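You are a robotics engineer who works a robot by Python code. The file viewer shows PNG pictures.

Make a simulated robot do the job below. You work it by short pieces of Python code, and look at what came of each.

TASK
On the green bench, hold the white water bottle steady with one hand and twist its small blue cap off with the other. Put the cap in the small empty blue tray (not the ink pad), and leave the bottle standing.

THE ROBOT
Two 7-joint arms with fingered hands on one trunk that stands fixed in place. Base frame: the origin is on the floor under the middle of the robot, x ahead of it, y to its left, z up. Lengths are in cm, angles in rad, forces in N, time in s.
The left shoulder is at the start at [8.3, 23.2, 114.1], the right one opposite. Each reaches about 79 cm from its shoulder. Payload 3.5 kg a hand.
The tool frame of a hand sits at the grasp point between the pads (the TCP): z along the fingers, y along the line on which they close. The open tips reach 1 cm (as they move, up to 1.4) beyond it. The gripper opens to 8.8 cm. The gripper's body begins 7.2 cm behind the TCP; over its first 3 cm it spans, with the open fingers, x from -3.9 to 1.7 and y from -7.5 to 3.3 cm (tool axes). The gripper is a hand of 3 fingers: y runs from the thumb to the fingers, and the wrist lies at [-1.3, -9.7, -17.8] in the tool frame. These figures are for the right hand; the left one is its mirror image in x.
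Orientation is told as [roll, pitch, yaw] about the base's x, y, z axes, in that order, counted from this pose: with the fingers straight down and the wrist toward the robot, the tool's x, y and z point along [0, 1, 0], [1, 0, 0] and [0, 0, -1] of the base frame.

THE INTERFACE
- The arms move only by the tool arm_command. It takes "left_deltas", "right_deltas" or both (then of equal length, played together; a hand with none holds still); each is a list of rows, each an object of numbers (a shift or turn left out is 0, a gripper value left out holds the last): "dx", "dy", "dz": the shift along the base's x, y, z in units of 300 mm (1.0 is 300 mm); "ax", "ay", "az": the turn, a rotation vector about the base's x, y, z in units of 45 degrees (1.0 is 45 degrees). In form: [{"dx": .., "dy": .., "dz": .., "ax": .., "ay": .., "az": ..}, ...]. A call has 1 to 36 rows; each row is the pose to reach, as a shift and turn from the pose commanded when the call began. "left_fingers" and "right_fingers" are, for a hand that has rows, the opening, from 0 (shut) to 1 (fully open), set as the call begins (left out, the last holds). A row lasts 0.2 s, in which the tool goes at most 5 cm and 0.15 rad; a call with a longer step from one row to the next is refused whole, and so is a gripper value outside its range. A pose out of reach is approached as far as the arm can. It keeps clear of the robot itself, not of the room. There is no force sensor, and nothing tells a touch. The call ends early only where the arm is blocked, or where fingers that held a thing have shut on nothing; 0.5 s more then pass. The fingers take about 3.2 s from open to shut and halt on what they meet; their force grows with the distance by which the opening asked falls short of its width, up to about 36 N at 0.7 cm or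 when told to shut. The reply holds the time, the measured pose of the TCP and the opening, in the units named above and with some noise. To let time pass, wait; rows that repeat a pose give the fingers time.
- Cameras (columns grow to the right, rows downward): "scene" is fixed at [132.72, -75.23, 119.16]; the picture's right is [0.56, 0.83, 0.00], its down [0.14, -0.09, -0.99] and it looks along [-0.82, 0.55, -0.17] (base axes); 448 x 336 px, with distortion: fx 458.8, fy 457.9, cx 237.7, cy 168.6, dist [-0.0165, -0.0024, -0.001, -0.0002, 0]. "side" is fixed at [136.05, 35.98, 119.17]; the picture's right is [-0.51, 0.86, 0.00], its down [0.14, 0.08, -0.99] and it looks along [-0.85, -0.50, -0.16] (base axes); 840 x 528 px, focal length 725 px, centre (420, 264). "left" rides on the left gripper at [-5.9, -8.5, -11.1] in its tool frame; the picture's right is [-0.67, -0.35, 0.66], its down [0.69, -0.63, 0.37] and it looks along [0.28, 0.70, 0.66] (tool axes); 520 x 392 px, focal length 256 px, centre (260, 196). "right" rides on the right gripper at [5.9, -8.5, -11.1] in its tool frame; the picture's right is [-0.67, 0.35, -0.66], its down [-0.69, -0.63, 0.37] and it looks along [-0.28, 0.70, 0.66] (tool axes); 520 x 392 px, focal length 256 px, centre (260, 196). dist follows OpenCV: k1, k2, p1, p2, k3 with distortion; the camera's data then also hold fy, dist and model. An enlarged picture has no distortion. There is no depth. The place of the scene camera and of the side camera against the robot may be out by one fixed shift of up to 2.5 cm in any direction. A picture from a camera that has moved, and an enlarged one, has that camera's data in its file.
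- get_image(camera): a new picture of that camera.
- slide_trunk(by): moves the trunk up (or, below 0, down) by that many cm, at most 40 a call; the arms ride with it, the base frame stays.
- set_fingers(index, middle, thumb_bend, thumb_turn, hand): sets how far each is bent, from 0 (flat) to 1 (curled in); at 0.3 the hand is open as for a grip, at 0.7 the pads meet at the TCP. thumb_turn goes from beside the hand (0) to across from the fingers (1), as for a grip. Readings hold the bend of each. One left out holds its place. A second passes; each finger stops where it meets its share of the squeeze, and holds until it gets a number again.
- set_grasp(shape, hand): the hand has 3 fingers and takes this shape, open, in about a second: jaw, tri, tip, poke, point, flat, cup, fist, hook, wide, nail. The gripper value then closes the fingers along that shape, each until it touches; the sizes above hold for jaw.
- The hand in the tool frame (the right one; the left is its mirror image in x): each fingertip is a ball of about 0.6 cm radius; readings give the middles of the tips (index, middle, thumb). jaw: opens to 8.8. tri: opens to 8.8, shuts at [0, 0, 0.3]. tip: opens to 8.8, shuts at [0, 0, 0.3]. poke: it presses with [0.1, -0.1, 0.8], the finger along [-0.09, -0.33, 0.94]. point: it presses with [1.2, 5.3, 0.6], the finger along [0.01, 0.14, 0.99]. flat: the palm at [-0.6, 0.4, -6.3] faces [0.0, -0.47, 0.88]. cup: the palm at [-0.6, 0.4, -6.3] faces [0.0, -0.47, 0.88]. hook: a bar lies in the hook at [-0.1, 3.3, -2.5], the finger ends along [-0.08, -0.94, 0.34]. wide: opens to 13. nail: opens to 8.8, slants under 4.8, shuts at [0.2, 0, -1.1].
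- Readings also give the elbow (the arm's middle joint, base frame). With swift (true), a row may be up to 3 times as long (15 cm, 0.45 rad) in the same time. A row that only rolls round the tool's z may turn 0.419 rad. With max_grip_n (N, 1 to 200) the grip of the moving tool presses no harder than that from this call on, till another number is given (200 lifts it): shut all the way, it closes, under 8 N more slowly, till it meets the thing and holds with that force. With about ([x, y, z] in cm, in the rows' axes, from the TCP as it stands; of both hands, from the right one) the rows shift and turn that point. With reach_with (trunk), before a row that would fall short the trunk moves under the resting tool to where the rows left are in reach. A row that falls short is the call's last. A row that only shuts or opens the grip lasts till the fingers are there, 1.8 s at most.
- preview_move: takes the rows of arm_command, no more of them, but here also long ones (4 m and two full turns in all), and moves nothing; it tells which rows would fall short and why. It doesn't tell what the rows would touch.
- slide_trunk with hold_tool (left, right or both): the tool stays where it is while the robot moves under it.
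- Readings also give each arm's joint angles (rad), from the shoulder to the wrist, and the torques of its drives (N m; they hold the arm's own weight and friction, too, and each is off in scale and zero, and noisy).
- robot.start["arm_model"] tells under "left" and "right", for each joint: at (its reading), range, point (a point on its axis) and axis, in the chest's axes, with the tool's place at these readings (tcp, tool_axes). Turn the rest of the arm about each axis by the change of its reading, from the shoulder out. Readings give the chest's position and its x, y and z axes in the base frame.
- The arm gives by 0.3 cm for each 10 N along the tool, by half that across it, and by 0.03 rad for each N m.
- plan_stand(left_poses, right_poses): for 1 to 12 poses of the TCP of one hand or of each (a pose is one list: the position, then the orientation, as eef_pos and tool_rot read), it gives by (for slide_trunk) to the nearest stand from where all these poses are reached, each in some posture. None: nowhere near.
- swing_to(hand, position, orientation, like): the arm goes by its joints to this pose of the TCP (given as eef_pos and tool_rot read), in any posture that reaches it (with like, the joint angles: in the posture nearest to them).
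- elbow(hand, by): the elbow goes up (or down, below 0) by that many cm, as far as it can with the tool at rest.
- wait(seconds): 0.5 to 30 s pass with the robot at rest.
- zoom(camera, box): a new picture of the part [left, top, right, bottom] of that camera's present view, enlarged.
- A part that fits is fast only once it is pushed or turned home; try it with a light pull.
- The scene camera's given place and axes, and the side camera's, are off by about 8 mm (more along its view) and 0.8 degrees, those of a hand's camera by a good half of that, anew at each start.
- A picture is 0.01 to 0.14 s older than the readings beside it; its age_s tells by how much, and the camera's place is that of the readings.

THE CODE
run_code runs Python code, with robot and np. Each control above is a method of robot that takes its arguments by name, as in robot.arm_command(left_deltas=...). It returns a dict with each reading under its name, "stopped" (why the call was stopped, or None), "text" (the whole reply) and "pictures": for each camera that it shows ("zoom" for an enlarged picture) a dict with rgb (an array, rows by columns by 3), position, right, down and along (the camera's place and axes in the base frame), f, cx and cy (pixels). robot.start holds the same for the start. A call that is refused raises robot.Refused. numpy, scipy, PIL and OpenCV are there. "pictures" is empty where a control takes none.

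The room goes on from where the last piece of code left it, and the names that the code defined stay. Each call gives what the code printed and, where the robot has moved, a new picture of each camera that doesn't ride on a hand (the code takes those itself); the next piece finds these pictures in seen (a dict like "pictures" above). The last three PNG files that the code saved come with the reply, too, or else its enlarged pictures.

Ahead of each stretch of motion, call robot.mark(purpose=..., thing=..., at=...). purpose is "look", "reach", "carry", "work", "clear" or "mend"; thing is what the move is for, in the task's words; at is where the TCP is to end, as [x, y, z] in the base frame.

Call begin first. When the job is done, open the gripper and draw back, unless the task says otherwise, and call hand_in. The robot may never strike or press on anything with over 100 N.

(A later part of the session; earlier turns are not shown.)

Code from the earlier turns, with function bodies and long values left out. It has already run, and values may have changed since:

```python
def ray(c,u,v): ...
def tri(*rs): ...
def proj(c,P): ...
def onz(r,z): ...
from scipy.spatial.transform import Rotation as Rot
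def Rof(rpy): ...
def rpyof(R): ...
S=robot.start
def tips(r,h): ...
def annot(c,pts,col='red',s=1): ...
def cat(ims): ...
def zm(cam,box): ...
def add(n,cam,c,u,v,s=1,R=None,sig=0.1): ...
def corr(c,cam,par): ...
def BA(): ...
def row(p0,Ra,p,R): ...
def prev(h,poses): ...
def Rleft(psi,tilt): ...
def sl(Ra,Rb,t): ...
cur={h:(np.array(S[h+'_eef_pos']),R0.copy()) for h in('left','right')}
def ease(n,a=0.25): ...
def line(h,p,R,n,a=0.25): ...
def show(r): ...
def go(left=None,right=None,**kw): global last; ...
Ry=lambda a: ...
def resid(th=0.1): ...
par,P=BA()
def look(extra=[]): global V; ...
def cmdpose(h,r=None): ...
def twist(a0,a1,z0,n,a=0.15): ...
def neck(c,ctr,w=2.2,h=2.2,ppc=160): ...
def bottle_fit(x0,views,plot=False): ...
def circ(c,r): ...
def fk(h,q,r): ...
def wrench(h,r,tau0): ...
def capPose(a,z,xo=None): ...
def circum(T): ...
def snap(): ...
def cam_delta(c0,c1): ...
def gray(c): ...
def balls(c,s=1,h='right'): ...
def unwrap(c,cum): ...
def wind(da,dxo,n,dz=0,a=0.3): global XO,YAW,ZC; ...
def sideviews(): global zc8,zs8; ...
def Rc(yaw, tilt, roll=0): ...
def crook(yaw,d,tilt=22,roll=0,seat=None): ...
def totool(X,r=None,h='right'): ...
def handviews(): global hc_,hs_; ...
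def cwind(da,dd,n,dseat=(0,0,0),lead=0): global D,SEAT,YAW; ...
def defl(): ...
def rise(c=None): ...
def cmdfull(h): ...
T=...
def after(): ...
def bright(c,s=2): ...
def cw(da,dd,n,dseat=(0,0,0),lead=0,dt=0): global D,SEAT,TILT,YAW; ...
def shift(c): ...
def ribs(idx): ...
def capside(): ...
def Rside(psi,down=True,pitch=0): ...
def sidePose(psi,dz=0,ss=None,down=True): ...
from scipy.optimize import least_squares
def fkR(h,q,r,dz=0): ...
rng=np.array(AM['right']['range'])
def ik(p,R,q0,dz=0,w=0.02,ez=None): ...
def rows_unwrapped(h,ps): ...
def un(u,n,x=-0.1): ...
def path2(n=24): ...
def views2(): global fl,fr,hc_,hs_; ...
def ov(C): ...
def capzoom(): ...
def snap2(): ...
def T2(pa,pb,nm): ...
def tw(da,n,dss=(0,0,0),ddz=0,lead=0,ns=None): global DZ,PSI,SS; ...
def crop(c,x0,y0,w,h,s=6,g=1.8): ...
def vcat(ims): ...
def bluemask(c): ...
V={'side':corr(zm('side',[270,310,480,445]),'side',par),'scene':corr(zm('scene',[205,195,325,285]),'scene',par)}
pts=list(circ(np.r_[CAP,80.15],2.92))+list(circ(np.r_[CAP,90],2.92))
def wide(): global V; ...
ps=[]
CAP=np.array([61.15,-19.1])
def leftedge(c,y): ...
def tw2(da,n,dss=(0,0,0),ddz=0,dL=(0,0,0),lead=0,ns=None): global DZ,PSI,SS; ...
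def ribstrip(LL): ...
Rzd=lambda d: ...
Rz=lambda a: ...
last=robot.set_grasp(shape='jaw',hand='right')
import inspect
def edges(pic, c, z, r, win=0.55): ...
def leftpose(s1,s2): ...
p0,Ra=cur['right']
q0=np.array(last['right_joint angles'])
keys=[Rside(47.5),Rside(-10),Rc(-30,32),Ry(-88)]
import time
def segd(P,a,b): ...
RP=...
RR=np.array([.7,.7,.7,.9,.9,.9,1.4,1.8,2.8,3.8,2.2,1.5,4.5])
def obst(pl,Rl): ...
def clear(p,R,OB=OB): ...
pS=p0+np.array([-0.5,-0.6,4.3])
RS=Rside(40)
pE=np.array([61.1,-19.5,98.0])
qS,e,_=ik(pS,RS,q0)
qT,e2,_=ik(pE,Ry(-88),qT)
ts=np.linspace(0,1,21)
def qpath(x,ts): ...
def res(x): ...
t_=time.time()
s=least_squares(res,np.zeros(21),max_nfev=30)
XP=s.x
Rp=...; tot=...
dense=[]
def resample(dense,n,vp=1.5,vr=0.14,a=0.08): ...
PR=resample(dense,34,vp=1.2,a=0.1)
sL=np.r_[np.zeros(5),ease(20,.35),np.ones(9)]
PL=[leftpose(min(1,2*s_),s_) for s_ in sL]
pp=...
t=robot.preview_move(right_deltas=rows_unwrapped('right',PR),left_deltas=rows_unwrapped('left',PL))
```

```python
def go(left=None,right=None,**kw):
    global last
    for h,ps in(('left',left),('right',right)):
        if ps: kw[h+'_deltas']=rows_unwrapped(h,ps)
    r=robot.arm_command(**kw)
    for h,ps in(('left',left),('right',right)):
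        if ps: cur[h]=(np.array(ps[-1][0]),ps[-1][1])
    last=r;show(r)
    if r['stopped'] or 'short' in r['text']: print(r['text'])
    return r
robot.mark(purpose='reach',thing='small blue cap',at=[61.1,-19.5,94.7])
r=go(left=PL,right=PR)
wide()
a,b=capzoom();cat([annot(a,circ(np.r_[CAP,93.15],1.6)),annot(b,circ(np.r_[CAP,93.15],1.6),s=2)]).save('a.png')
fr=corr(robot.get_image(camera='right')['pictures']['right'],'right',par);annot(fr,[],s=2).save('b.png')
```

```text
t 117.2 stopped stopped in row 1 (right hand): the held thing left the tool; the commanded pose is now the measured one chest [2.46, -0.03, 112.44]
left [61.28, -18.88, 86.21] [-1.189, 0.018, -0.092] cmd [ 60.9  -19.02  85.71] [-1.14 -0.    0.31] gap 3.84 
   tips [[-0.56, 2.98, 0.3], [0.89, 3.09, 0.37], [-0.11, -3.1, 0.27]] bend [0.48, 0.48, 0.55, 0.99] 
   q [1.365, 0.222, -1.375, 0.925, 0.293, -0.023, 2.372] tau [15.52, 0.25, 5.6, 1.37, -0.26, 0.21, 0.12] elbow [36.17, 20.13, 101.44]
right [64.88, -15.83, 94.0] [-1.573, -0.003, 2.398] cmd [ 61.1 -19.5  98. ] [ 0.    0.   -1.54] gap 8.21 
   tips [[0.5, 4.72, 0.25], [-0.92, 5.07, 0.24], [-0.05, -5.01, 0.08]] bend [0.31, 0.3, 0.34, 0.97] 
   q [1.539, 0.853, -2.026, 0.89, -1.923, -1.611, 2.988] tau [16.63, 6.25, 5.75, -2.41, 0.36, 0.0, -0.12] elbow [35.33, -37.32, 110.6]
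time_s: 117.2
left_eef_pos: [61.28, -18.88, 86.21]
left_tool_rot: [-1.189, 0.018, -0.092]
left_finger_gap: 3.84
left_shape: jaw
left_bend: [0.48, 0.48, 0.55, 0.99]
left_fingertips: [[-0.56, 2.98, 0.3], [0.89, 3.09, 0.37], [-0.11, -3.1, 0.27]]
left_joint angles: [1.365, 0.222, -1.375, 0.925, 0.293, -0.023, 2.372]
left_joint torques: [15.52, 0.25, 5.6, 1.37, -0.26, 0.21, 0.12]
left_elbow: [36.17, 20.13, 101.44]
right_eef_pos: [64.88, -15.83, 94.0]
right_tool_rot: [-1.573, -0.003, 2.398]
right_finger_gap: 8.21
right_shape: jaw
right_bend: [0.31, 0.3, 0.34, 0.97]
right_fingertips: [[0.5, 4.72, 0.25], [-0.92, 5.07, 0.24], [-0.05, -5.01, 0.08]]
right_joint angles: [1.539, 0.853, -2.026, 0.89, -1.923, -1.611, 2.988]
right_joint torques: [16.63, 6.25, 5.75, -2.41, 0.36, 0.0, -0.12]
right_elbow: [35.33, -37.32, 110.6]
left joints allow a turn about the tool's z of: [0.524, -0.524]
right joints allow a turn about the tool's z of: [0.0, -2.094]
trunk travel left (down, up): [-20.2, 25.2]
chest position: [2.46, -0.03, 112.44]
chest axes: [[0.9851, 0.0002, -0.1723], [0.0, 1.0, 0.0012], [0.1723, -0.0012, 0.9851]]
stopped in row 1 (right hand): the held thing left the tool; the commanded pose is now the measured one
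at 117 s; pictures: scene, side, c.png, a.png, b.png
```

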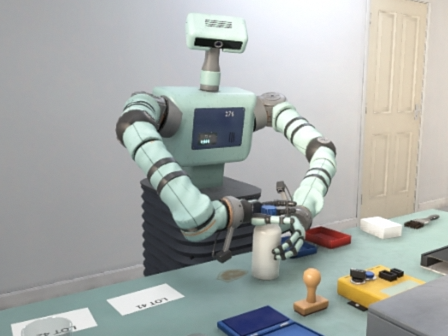

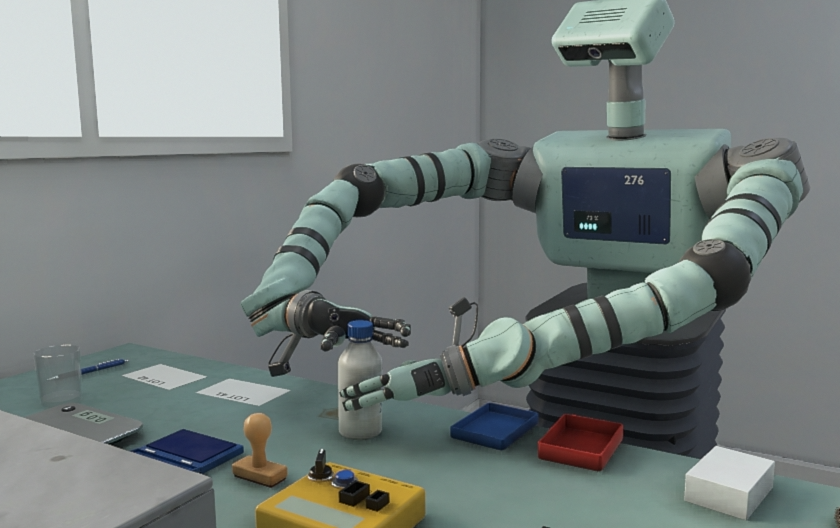

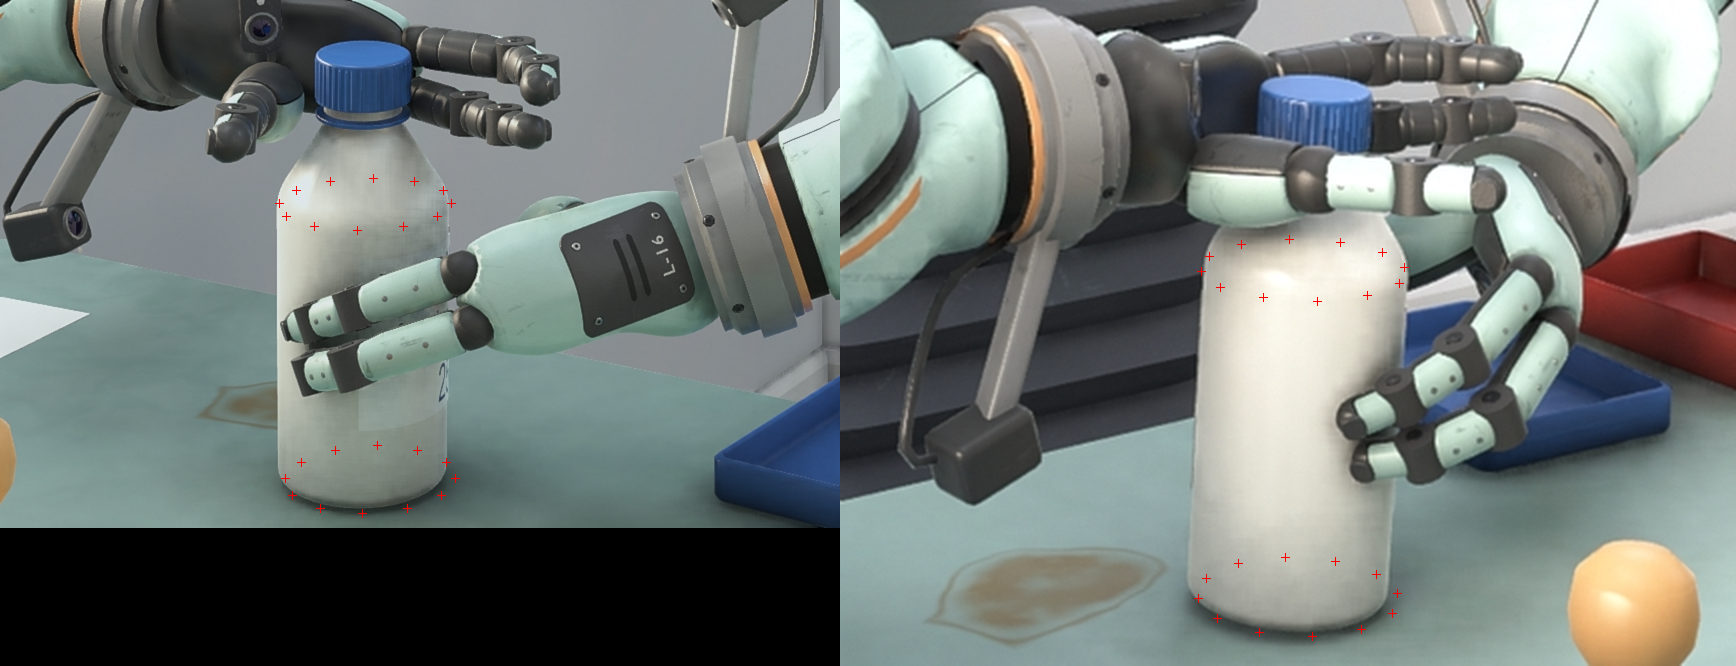

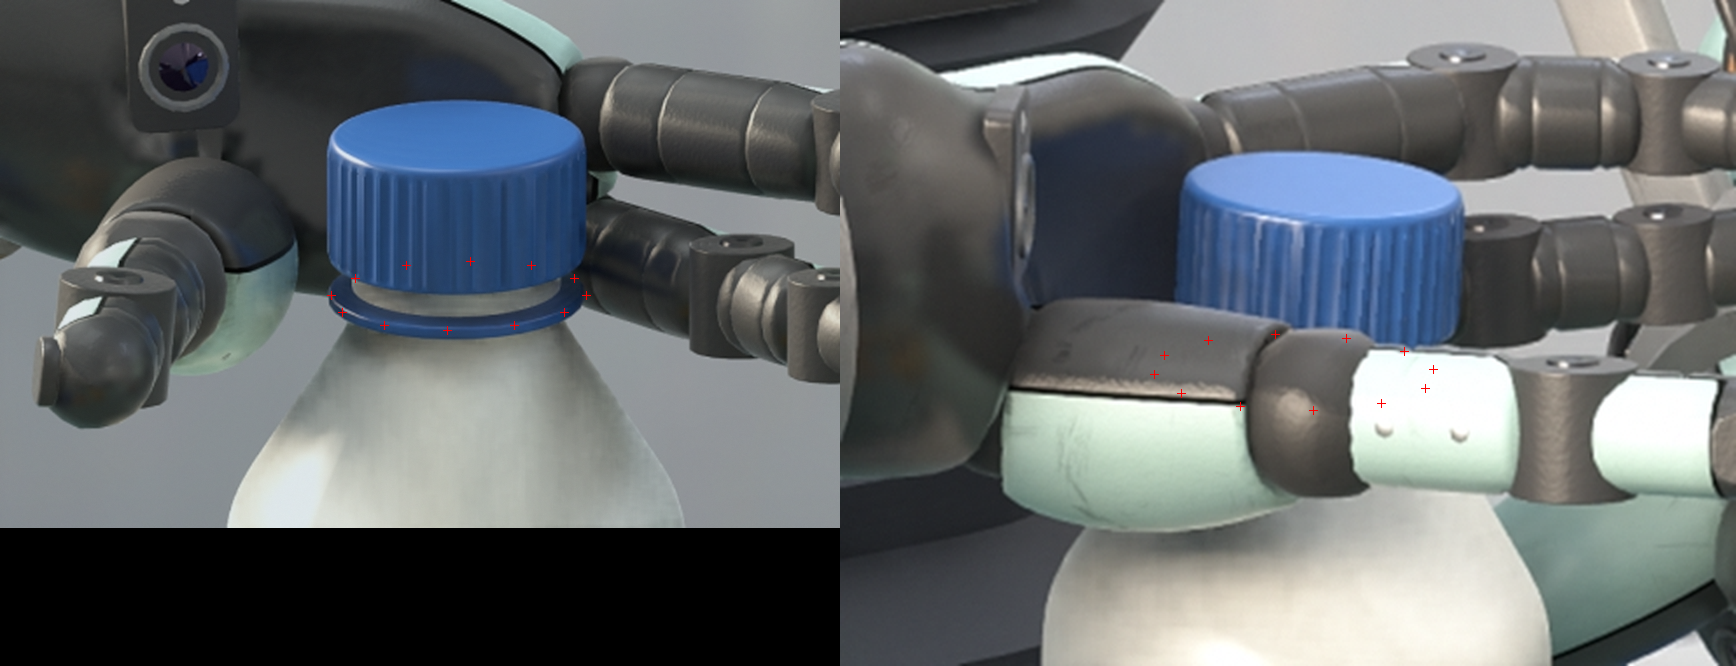

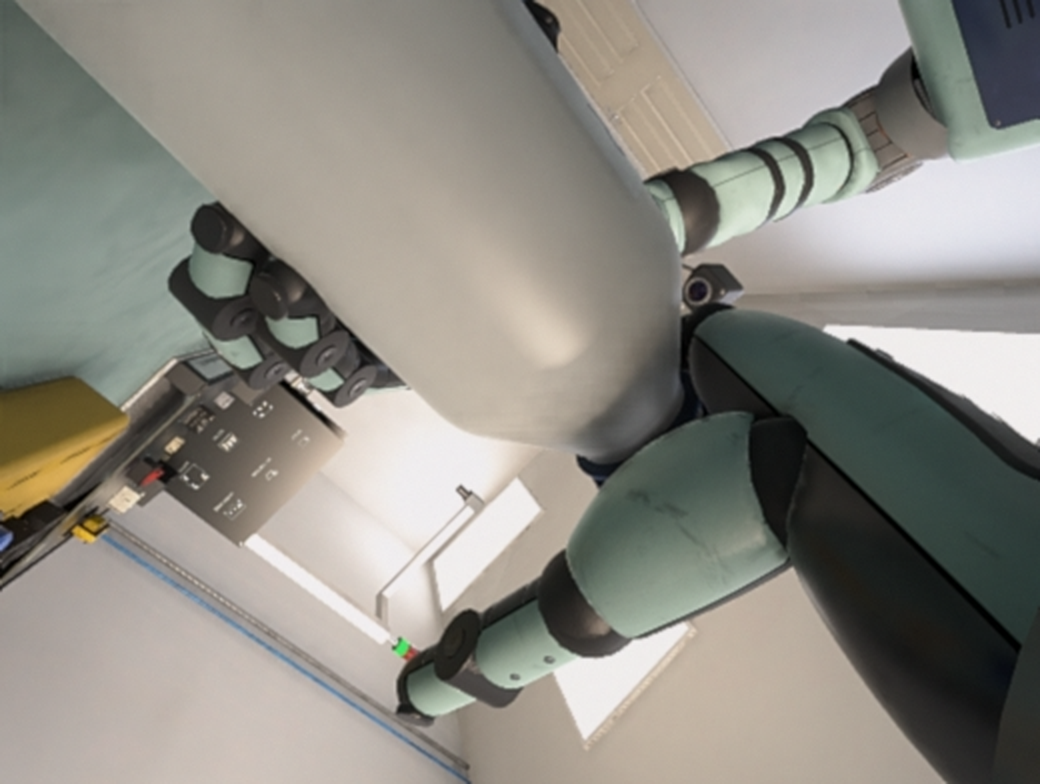

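```python
for h in('left','right'):
    cur[h]=(np.array(last[h+'_eef_pos']),Rof(last[h+'_tool_rot']))
    cur[h]=(cmdpose(h),cur[h][1]);print(h,cur[h][0],last[h+'_eef_pos'])
def axisfit(c0=(61.1,-19.55),sl_=(.3,.65)):
    out={}
    for k in V:
        zz=[];oo=[]
        for z in (81.2,81.6,82,89,89.5):
            c=np.array(c0)+np.array(sl_)*(z-80.15)/14.4
            s,o=edges(V[k],c,z,2.92)
            if abs(o[2]-o[0]-5.84)<.08: zz.append(z-80.15);oo.append((o[0]+o[2])/2+(c-CAP)@s[:2])
        out[k]=(s[:2],np.polyfit(zz,oo,1));print(k,np.round(zz,1),np.round(oo,2))
    A=np.array([out[k][0] for k in V]);X=np.linalg.solve(A,np.array([out[k][1] for k in V]))
    print('base',CAP+X[:,1],'slope',X[:,0]*100,'cap',CAP+X[:,1]+14.4*X[:,0]);return CAP+X[:,1],X[:,0]
bb,ss_=axisfit()
```

```text
left [ 61.3  -18.77  86.14] [61.28, -18.88, 86.21]
right [ 64.92 -15.74  94.02] [64.88, -15.83, 94.0]
side [1.  1.4 1.8] [-0.25 -0.24 -0.24]
scene [1.  1.4 1.8 8.8 9.3] [-0.3  -0.29 -0.27  0.    0.06]
base [ 61.08 -19.48] slope [2.02 3.68] cap [ 61.37 -18.95]
at 117 s; pictures: scene, side
```

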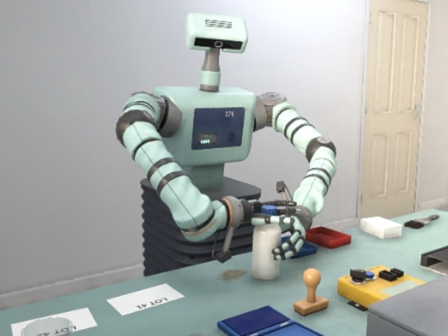

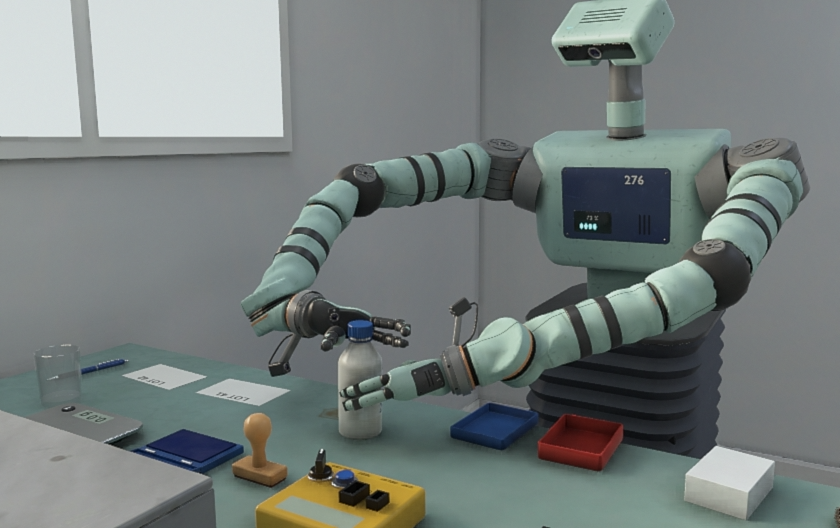

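```python
B=np.array([61.08,-19.49,80.15]);ax=np.array([0.019,0.038,1]);ax/=np.linalg.norm(ax)
piv=B+2.6*np.r_[ax[:2]/np.linalg.norm(ax[:2]),0];wv=np.cross(ax,[0,0,1]);pL,RLn=cur['left']
PL=[leftpose(min(1,2*s_),s_) for s_ in sL]
PL=[(p+[0,0,-0.25*np.clip((i-20)/6,0,1)],R) for i,(p,R) in enumerate(PL)]
PR[0]=(np.array([64.86,-15.88,94.35]),PR[0][1]);PR[1]=(np.array([64.72,-16.08,95.1]),PR[1][1])
t=robot.preview_move(right_deltas=rows_unwrapped('right',PR),left_deltas=rows_unwrapped('left',PL));print(t['text'])
if t['text'].startswith('every'):
    robot.mark(purpose='reach',thing='small blue cap',at=[61.1,-19.5,94.7])
    r=go(left=PL,right=PR,right_fingers=1)
    wide()
    a,b=capzoom();cat([annot(a,circ(np.r_[CAP,93.15],1.6)),annot(b,circ(np.r_[CAP,93.15],1.6),s=2)]).save('a.png')
    fr=corr(robot.get_image(camera='right')['pictures']['right'],'right',par);annot(fr,[],s=2).save('b.png')
```

```text
every row is in reach
left fingertips at the last pose, as now bent (base frame): [[64.0, -18.6, 86.2], [63.9, -18.0, 84.8], [58.1, -20.3, 85.8]]
right fingertips at the last pose, as now bent (base frame): [[61.7, -24.2, 97.7], [60.3, -24.5, 97.7], [60.9, -14.5, 97.9]]
t 124.5 stopped None chest [2.38, -0.08, 112.32]
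left [61.03, -19.03, 85.97] [-1.153, -0.003, 0.312] cmd [ 60.99 -19.    85.8 ] [-1.15  0.    0.31] gap 3.86 
   tips [[-0.56, 2.98, 0.3], [0.95, 2.96, 0.27], [-0.15, -3.12, 0.32]] bend [0.48, 0.48, 0.55, 0.99] 
   q [1.073, 0.063, -0.949, 1.14, -0.005, -0.712, 2.522] tau [10.67, -1.14, 3.53, 2.12, 0.04, -0.09, 0.09] elbow [31.08, 18.18, 93.84]
right [60.9, -19.32, 98.24] [0.002, 0.006, -1.535] cmd [ 61.1 -19.5  98. ] [ 0.    0.   -1.54] gap 8.21 
   tips [[0.48, 4.77, 0.4], [-0.92, 5.07, 0.24], [-0.05, -5.01, 0.08]] bend [0.31, 0.3, 0.34, 0.97] 
   q [2.046, 0.635, -1.948, 1.147, 2.391, -2.072, 3.023] tau [16.49, 4.75, 5.94, -3.26, -0.54, -0.21, -0.05] elbow [36.78, -26.41, 123.3]
at 124 s; pictures: scene, side, c.png, a.png, b.png
```

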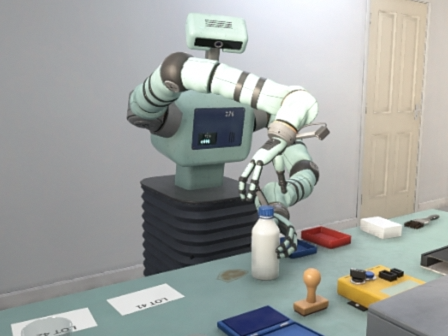

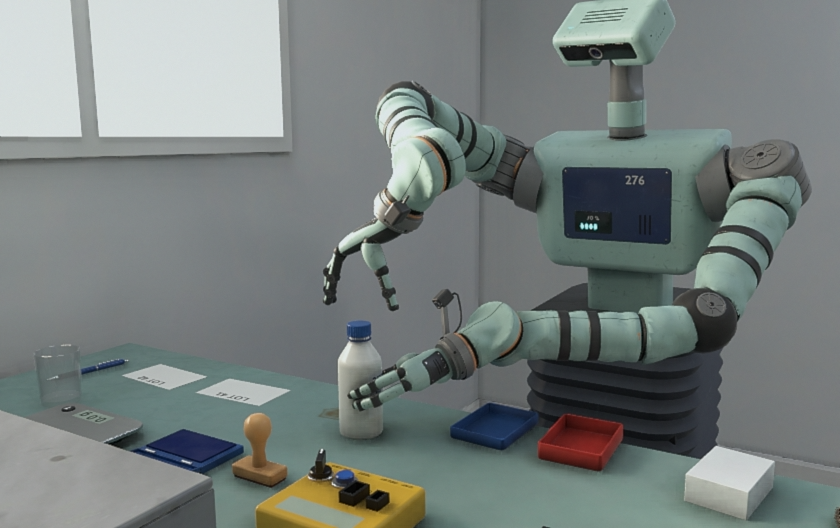

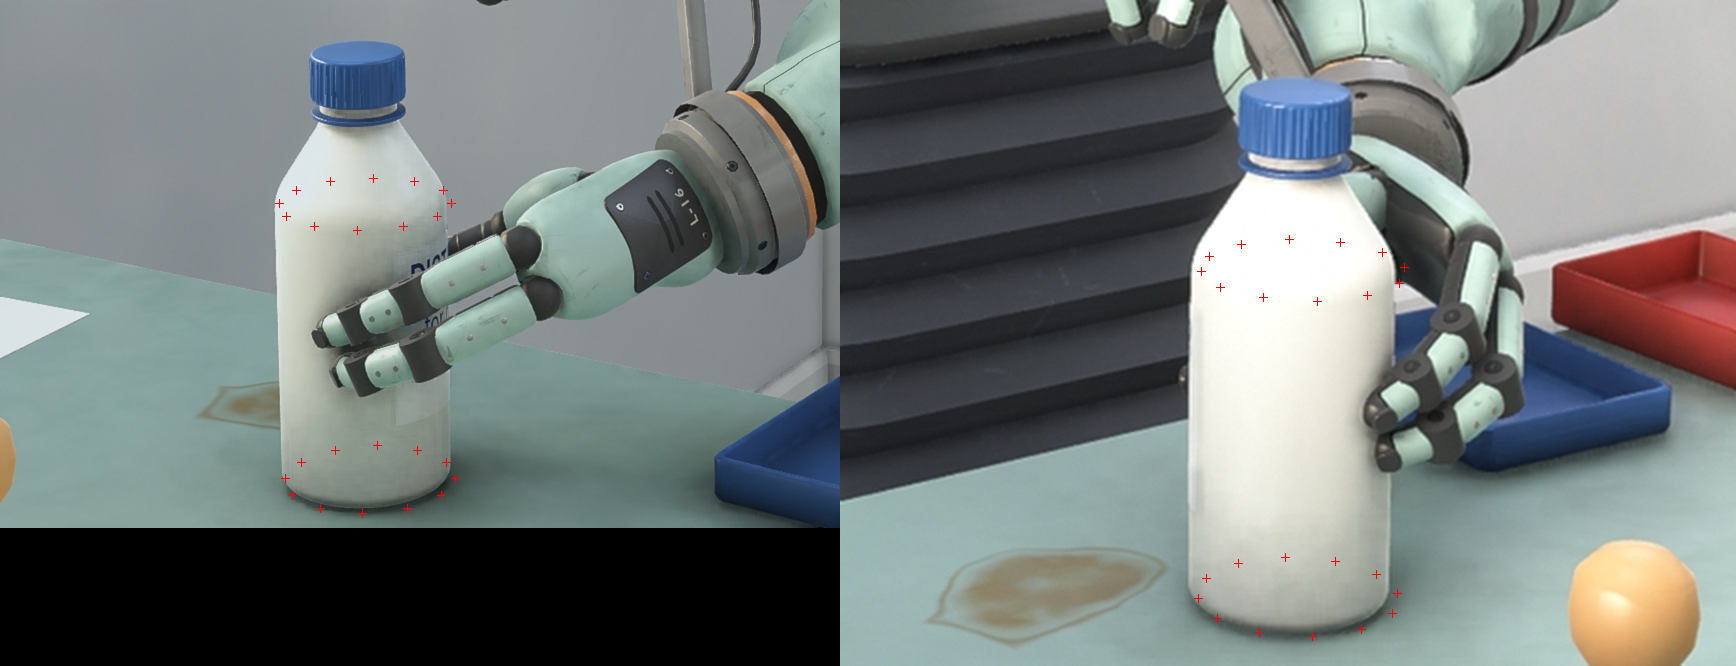

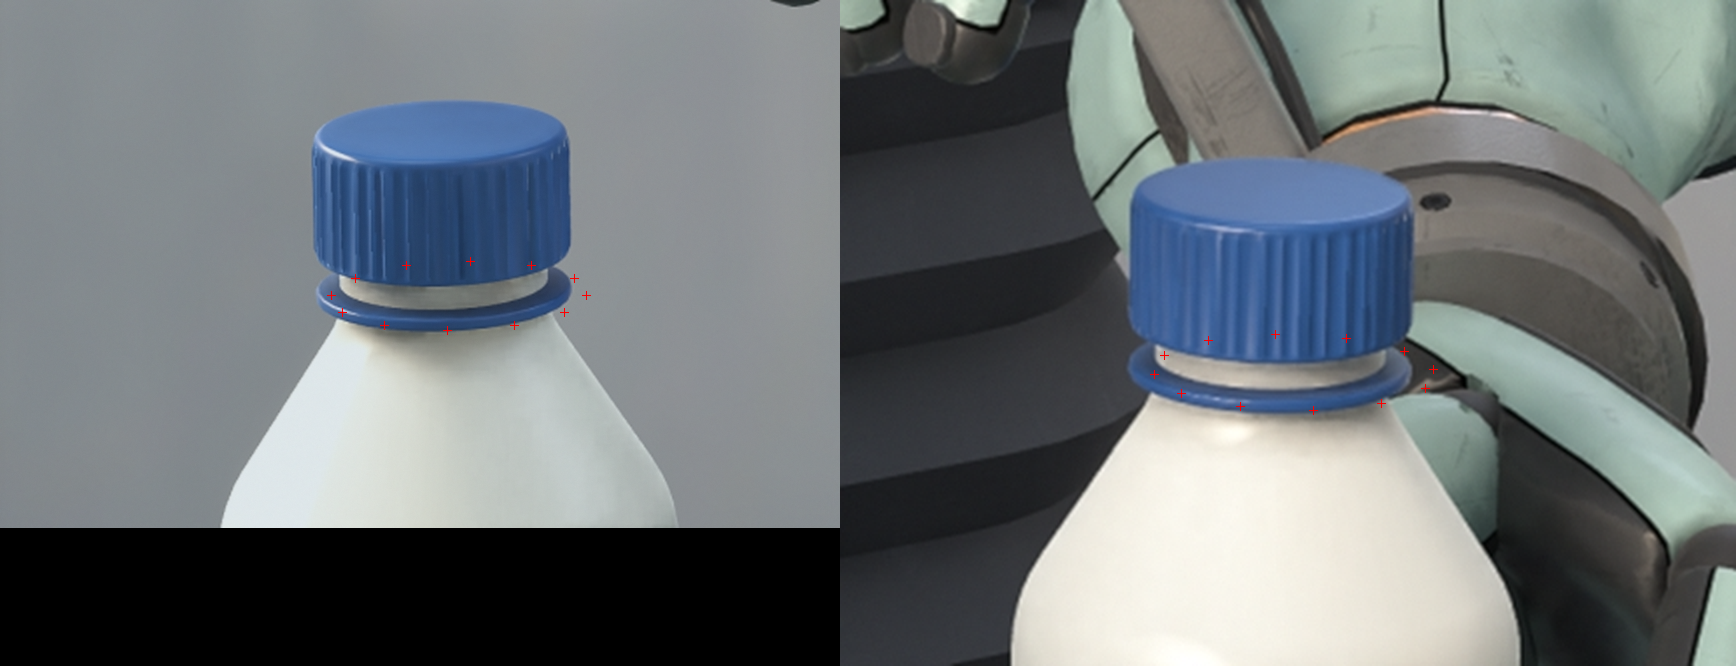

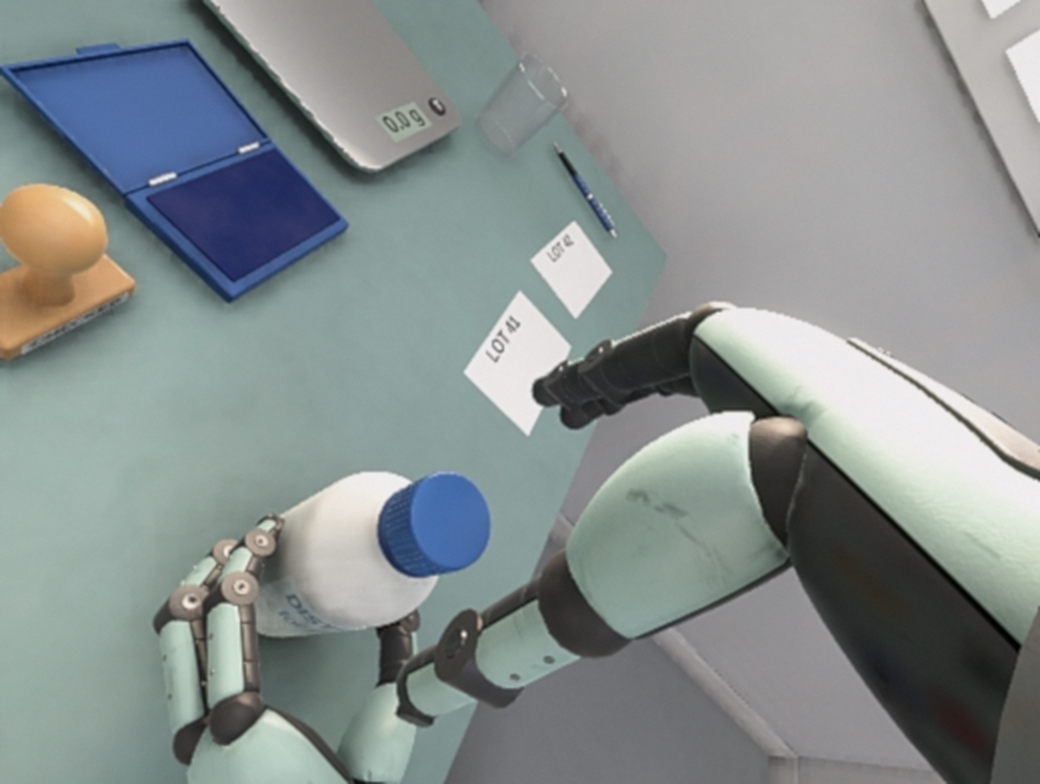

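```python
print(cmdpose('right'),cur['right'][0],cmdpose('left'),cur['left'][0])
rs=[robot.get_image(camera='right') for _ in range(8)]
print(np.mean([x['right_eef_pos'] for x in rs],0),np.std([x['right_eef_pos'] for x in rs],0),np.mean([x['right_tool_rot'] for x in rs],0)*100)
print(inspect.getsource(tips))
bb,ss_=axisfit((61.05,-19.4),(0,0))
CAP=np.array([61.10,-19.39])
def capzoom2(z=96.5,k=1.8):
    u,v=proj(corr(S['pictures']['side'],'side',par),np.r_[CAP,z]);a=corr(zm('side',[int(u-40*k),int(v-25*k),int(u+40*k),int(v+25*k)]),'side',par)
    u,v=proj(corr(S['pictures']['scene'],'scene',par),np.r_[CAP,z]);b=corr(zm('scene',[int(u-24*k),int(v-18*k),int(u+24*k),int(v+18*k)]),'scene',par)
    return a,b
a,b=capzoom2()
T=list(np.array(last['right_eef_pos'])+np.array(last['right_fingertips'])@Rof(last['right_tool_rot']).T)
pts=T+circ(np.r_[CAP,95.25],1.55)
cat([annot(a,pts),annot(b,pts,s=2)]).save('a.png')
ps=[capPose(-88,94.7,0.12)]+[capPose(y,94.7,0.12) for y in np.arange(-80,136,8)]
t=robot.preview_move(right_deltas=rows_unwrapped('right',ps));print(t['text'])
```

```text
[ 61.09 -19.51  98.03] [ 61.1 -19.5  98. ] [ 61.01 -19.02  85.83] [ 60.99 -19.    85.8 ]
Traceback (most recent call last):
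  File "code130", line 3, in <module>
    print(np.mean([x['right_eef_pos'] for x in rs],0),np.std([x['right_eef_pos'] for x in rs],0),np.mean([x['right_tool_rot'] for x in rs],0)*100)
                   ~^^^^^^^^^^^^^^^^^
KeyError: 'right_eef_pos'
at 124 s; pictures: scene, side
```

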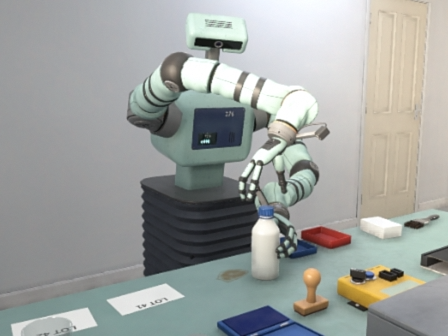

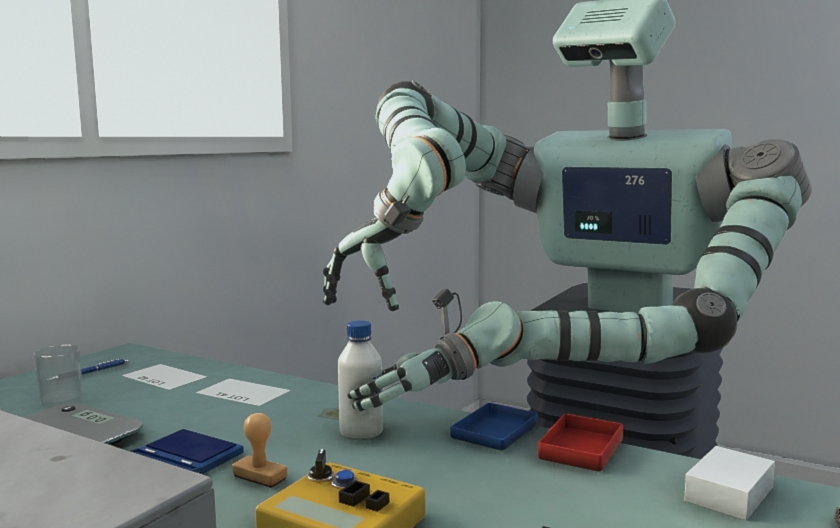

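```python
bb,ss_=axisfit((61.05,-19.4),(0,0))
CAP=np.array([61.10,-19.39])
def capzoom2(z=96.5,k=1.8):
    u,v=proj(corr(S['pictures']['side'],'side',par),np.r_[CAP,z]);a=corr(zm('side',[int(u-40*k),int(v-25*k),int(u+40*k),int(v+25*k)]),'side',par)
    u,v=proj(corr(S['pictures']['scene'],'scene',par),np.r_[CAP,z]);b=corr(zm('scene',[int(u-24*k),int(v-18*k),int(u+24*k),int(v+18*k)]),'scene',par)
    return a,b
a,b=capzoom2()
T=list(np.array(last['right_eef_pos'])+np.array(last['right_fingertips'])@Rof(last['right_tool_rot']).T)
pts=T+circ(np.r_[CAP,95.25],1.55)
cat([annot(a,pts),annot(b,pts,s=2)]).save('a.png')
ps=[capPose(-88,94.7,0.12)]+[capPose(y,94.7,0.12) for y in np.arange(-80,136,8)]
t=robot.preview_move(right_deltas=rows_unwrapped('right',ps));print(t['text'])
```

```text
side [1.  1.4 9.3] [-0.14 -0.13 -0.17]
scene [1.  1.4 1.8 8.8] [-0.3  -0.3  -0.29 -0.28]
base [ 61.   -19.36] slope [ 0.54 -0.1 ] cap [ 61.08 -19.38]
right hand would fall short: row 28 (row 28: joint 5 at its end (1 is at the shoulder); short by 0.1 cm and 0.07 rad; the last pose is in reach with the trunk moved by -5.0 cm; with reach_with the robot looks for a place from which the rows are in reach)
right fingertips at the last pose, as now bent (base frame): [[57.6, -16.0, 94.4], [58.6, -15.0, 94.4], [64.0, -23.4, 94.6]]
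at 124 s; pictures: scene, side, a.png
```

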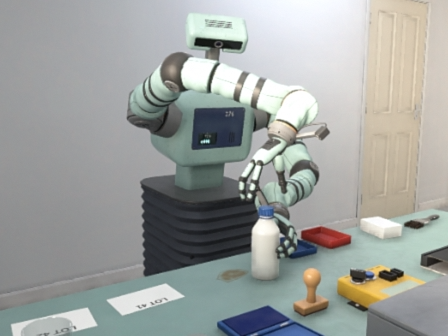

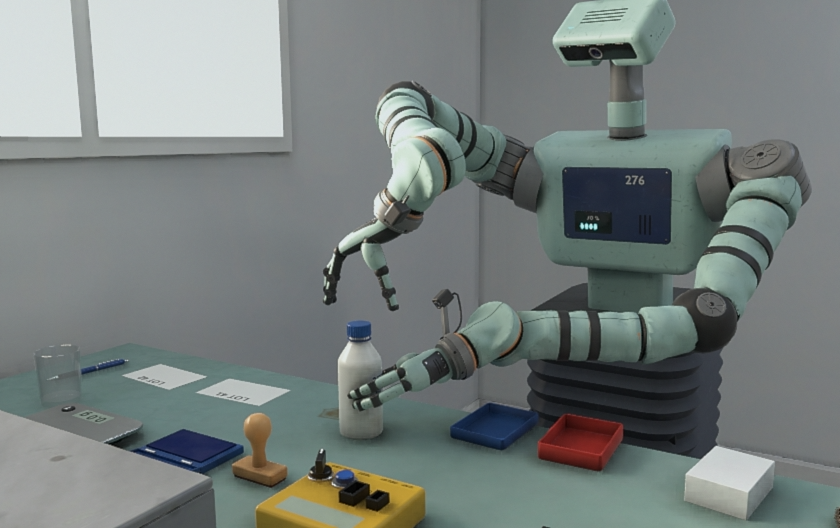

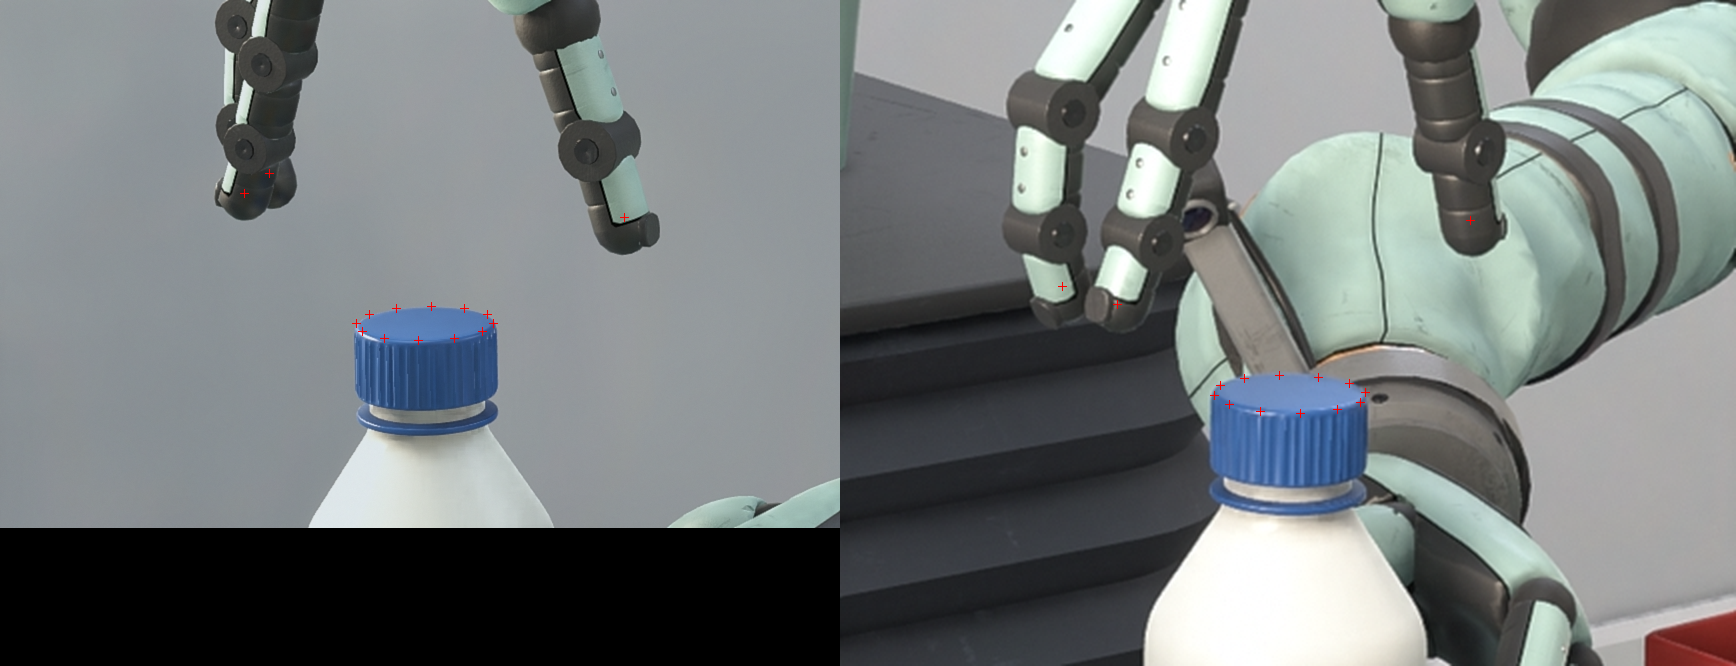

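```python
robot.mark(purpose='reach',thing='small blue cap',at=[61.2,-19.4,94.7])
r=go(right=line('right',*capPose(-86,94.72,0.12),6),right_fingers=0.5)
def tipview():
    a,b=capzoom()
    T=list(cur['right'][0]+np.array(last['right_fingertips'])@cur['right'][1].T)
    pts=T+circ(np.r_[CAP,93.15],1.6)
    cat([annot(a,pts),annot(b,pts,s=2)]).save('a.png')
    fl=corr(robot.get_image(camera='left')['pictures']['left'],'left',par);zr=corr(zm('right',[200,150,360,270]),'right',par)
    cat([annot(fl,[],s=2),annot(zr,[],s=1)]).save('b.png')
    return a,b,fl,zr
H=[(last,)+tipview()]
```

```text
t 126.9 stopped None chest [2.37, -0.07, 112.32]
left [61.03, -19.02, 85.97] [-1.153, -0.003, 0.312] cmd [ 60.99 -19.    85.8 ] [-1.15  0.    0.31] gap 3.86 
   tips [[-0.56, 2.98, 0.3], [0.95, 2.96, 0.27], [-0.15, -3.12, 0.32]] bend [0.48, 0.48, 0.55, 0.99] 
   q [1.073, 0.063, -0.949, 1.138, -0.007, -0.712, 2.524] tau [11.2, -1.69, 3.46, 1.65, 0.07, -0.11, 0.06] elbow [31.08, 18.18, 93.84]
right [61.27, -19.4, 94.61] [-0.003, 0.006, -1.503] cmd [ 61.22 -19.38  94.72] [ 0.   0.  -1.5] gap 4.33 
   tips [[0.51, 2.67, 0.35], [-0.87, 2.84, 0.3], [0.03, -2.78, 0.33]] bend [0.5, 0.5, 0.5, 1.0] 
   q [1.981, 0.62, -1.941, 1.15, 2.306, -2.004, 2.995] tau [16.35, 5.26, 6.11, -3.61, -0.56, -0.13, -0.12] elbow [37.5, -26.77, 121.64]
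at 127 s; pictures: scene, side, a.png, b.png
```

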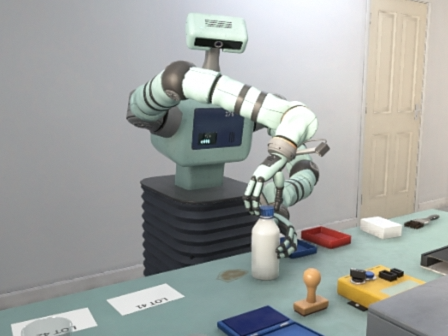

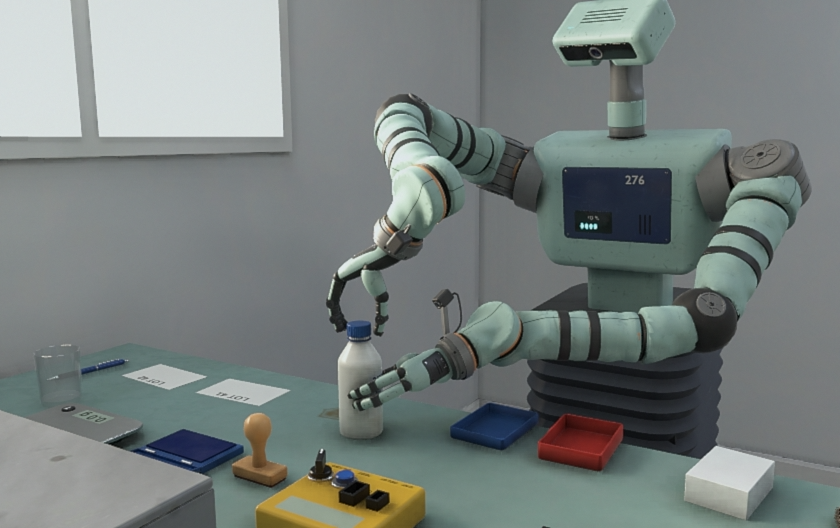

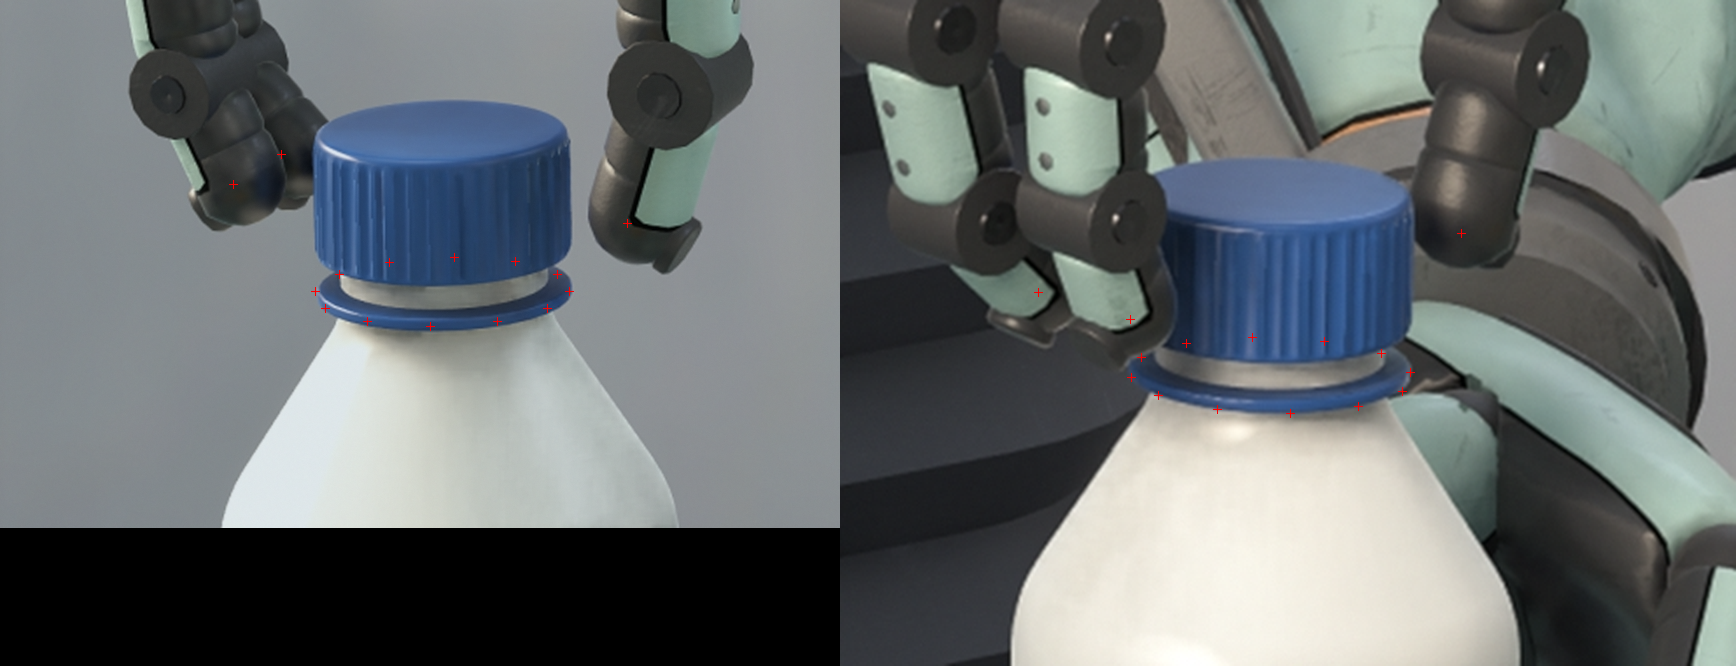

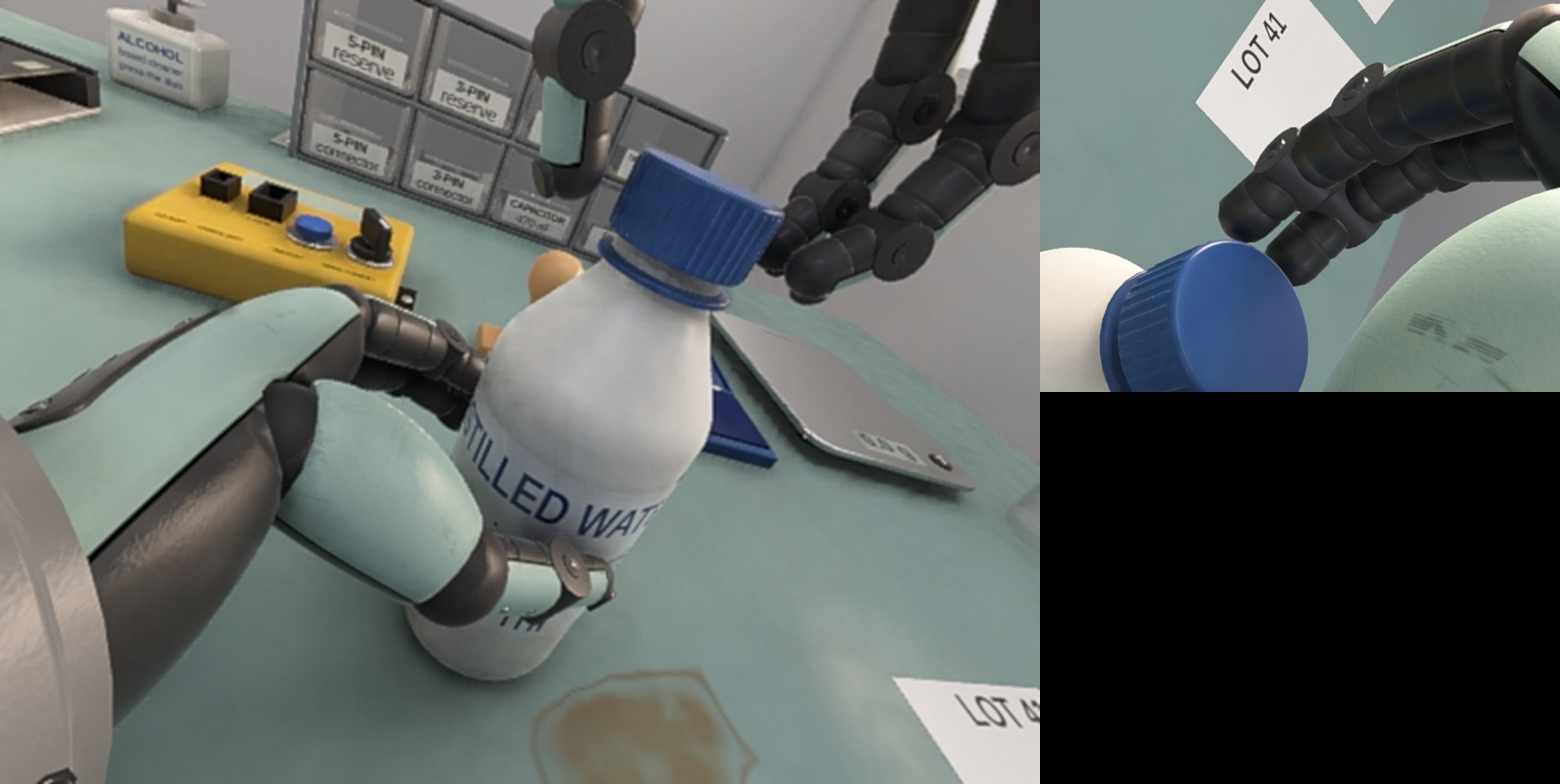

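```python
r=go(right=[cur['right']]*4,right_fingers=0)
H.append((last,)+tipview())
```

```text
t 129.1 stopped None chest [2.38, -0.07, 112.32]
left [61.04, -19.0, 85.98] [-1.153, -0.001, 0.312] cmd [ 60.99 -19.    85.8 ] [-1.15  0.    0.31] gap 3.86 
   tips [[-0.56, 2.98, 0.3], [0.77, 2.94, 0.36], [-0.14, -3.06, 0.28]] bend [0.48, 0.48, 0.55, 0.99] 
   q [1.073, 0.063, -0.949, 1.14, -0.003, -0.714, 2.524] tau [11.22, -2.31, 3.47, 1.73, 0.0, -0.15, 0.01] elbow [31.08, 18.18, 93.84]
right [61.27, -19.38, 94.59] [-0.003, 0.004, -1.504] cmd [ 61.22 -19.38  94.72] [ 0.   0.  -1.5] gap 1.85 
   tips [[0.65, 1.69, 0.39], [-1.08, 1.71, 0.3], [0.16, -1.83, 0.18]] bend [0.6, 0.61, 0.58, 1.0] 
   q [1.981, 0.618, -1.943, 1.15, 2.306, -2.004, 2.997] tau [17.94, 4.0, 6.36, -3.47, -0.48, -0.13, -0.03] elbow [37.5, -26.77, 121.64]
at 129 s; pictures: scene, side, a.png, b.png
```

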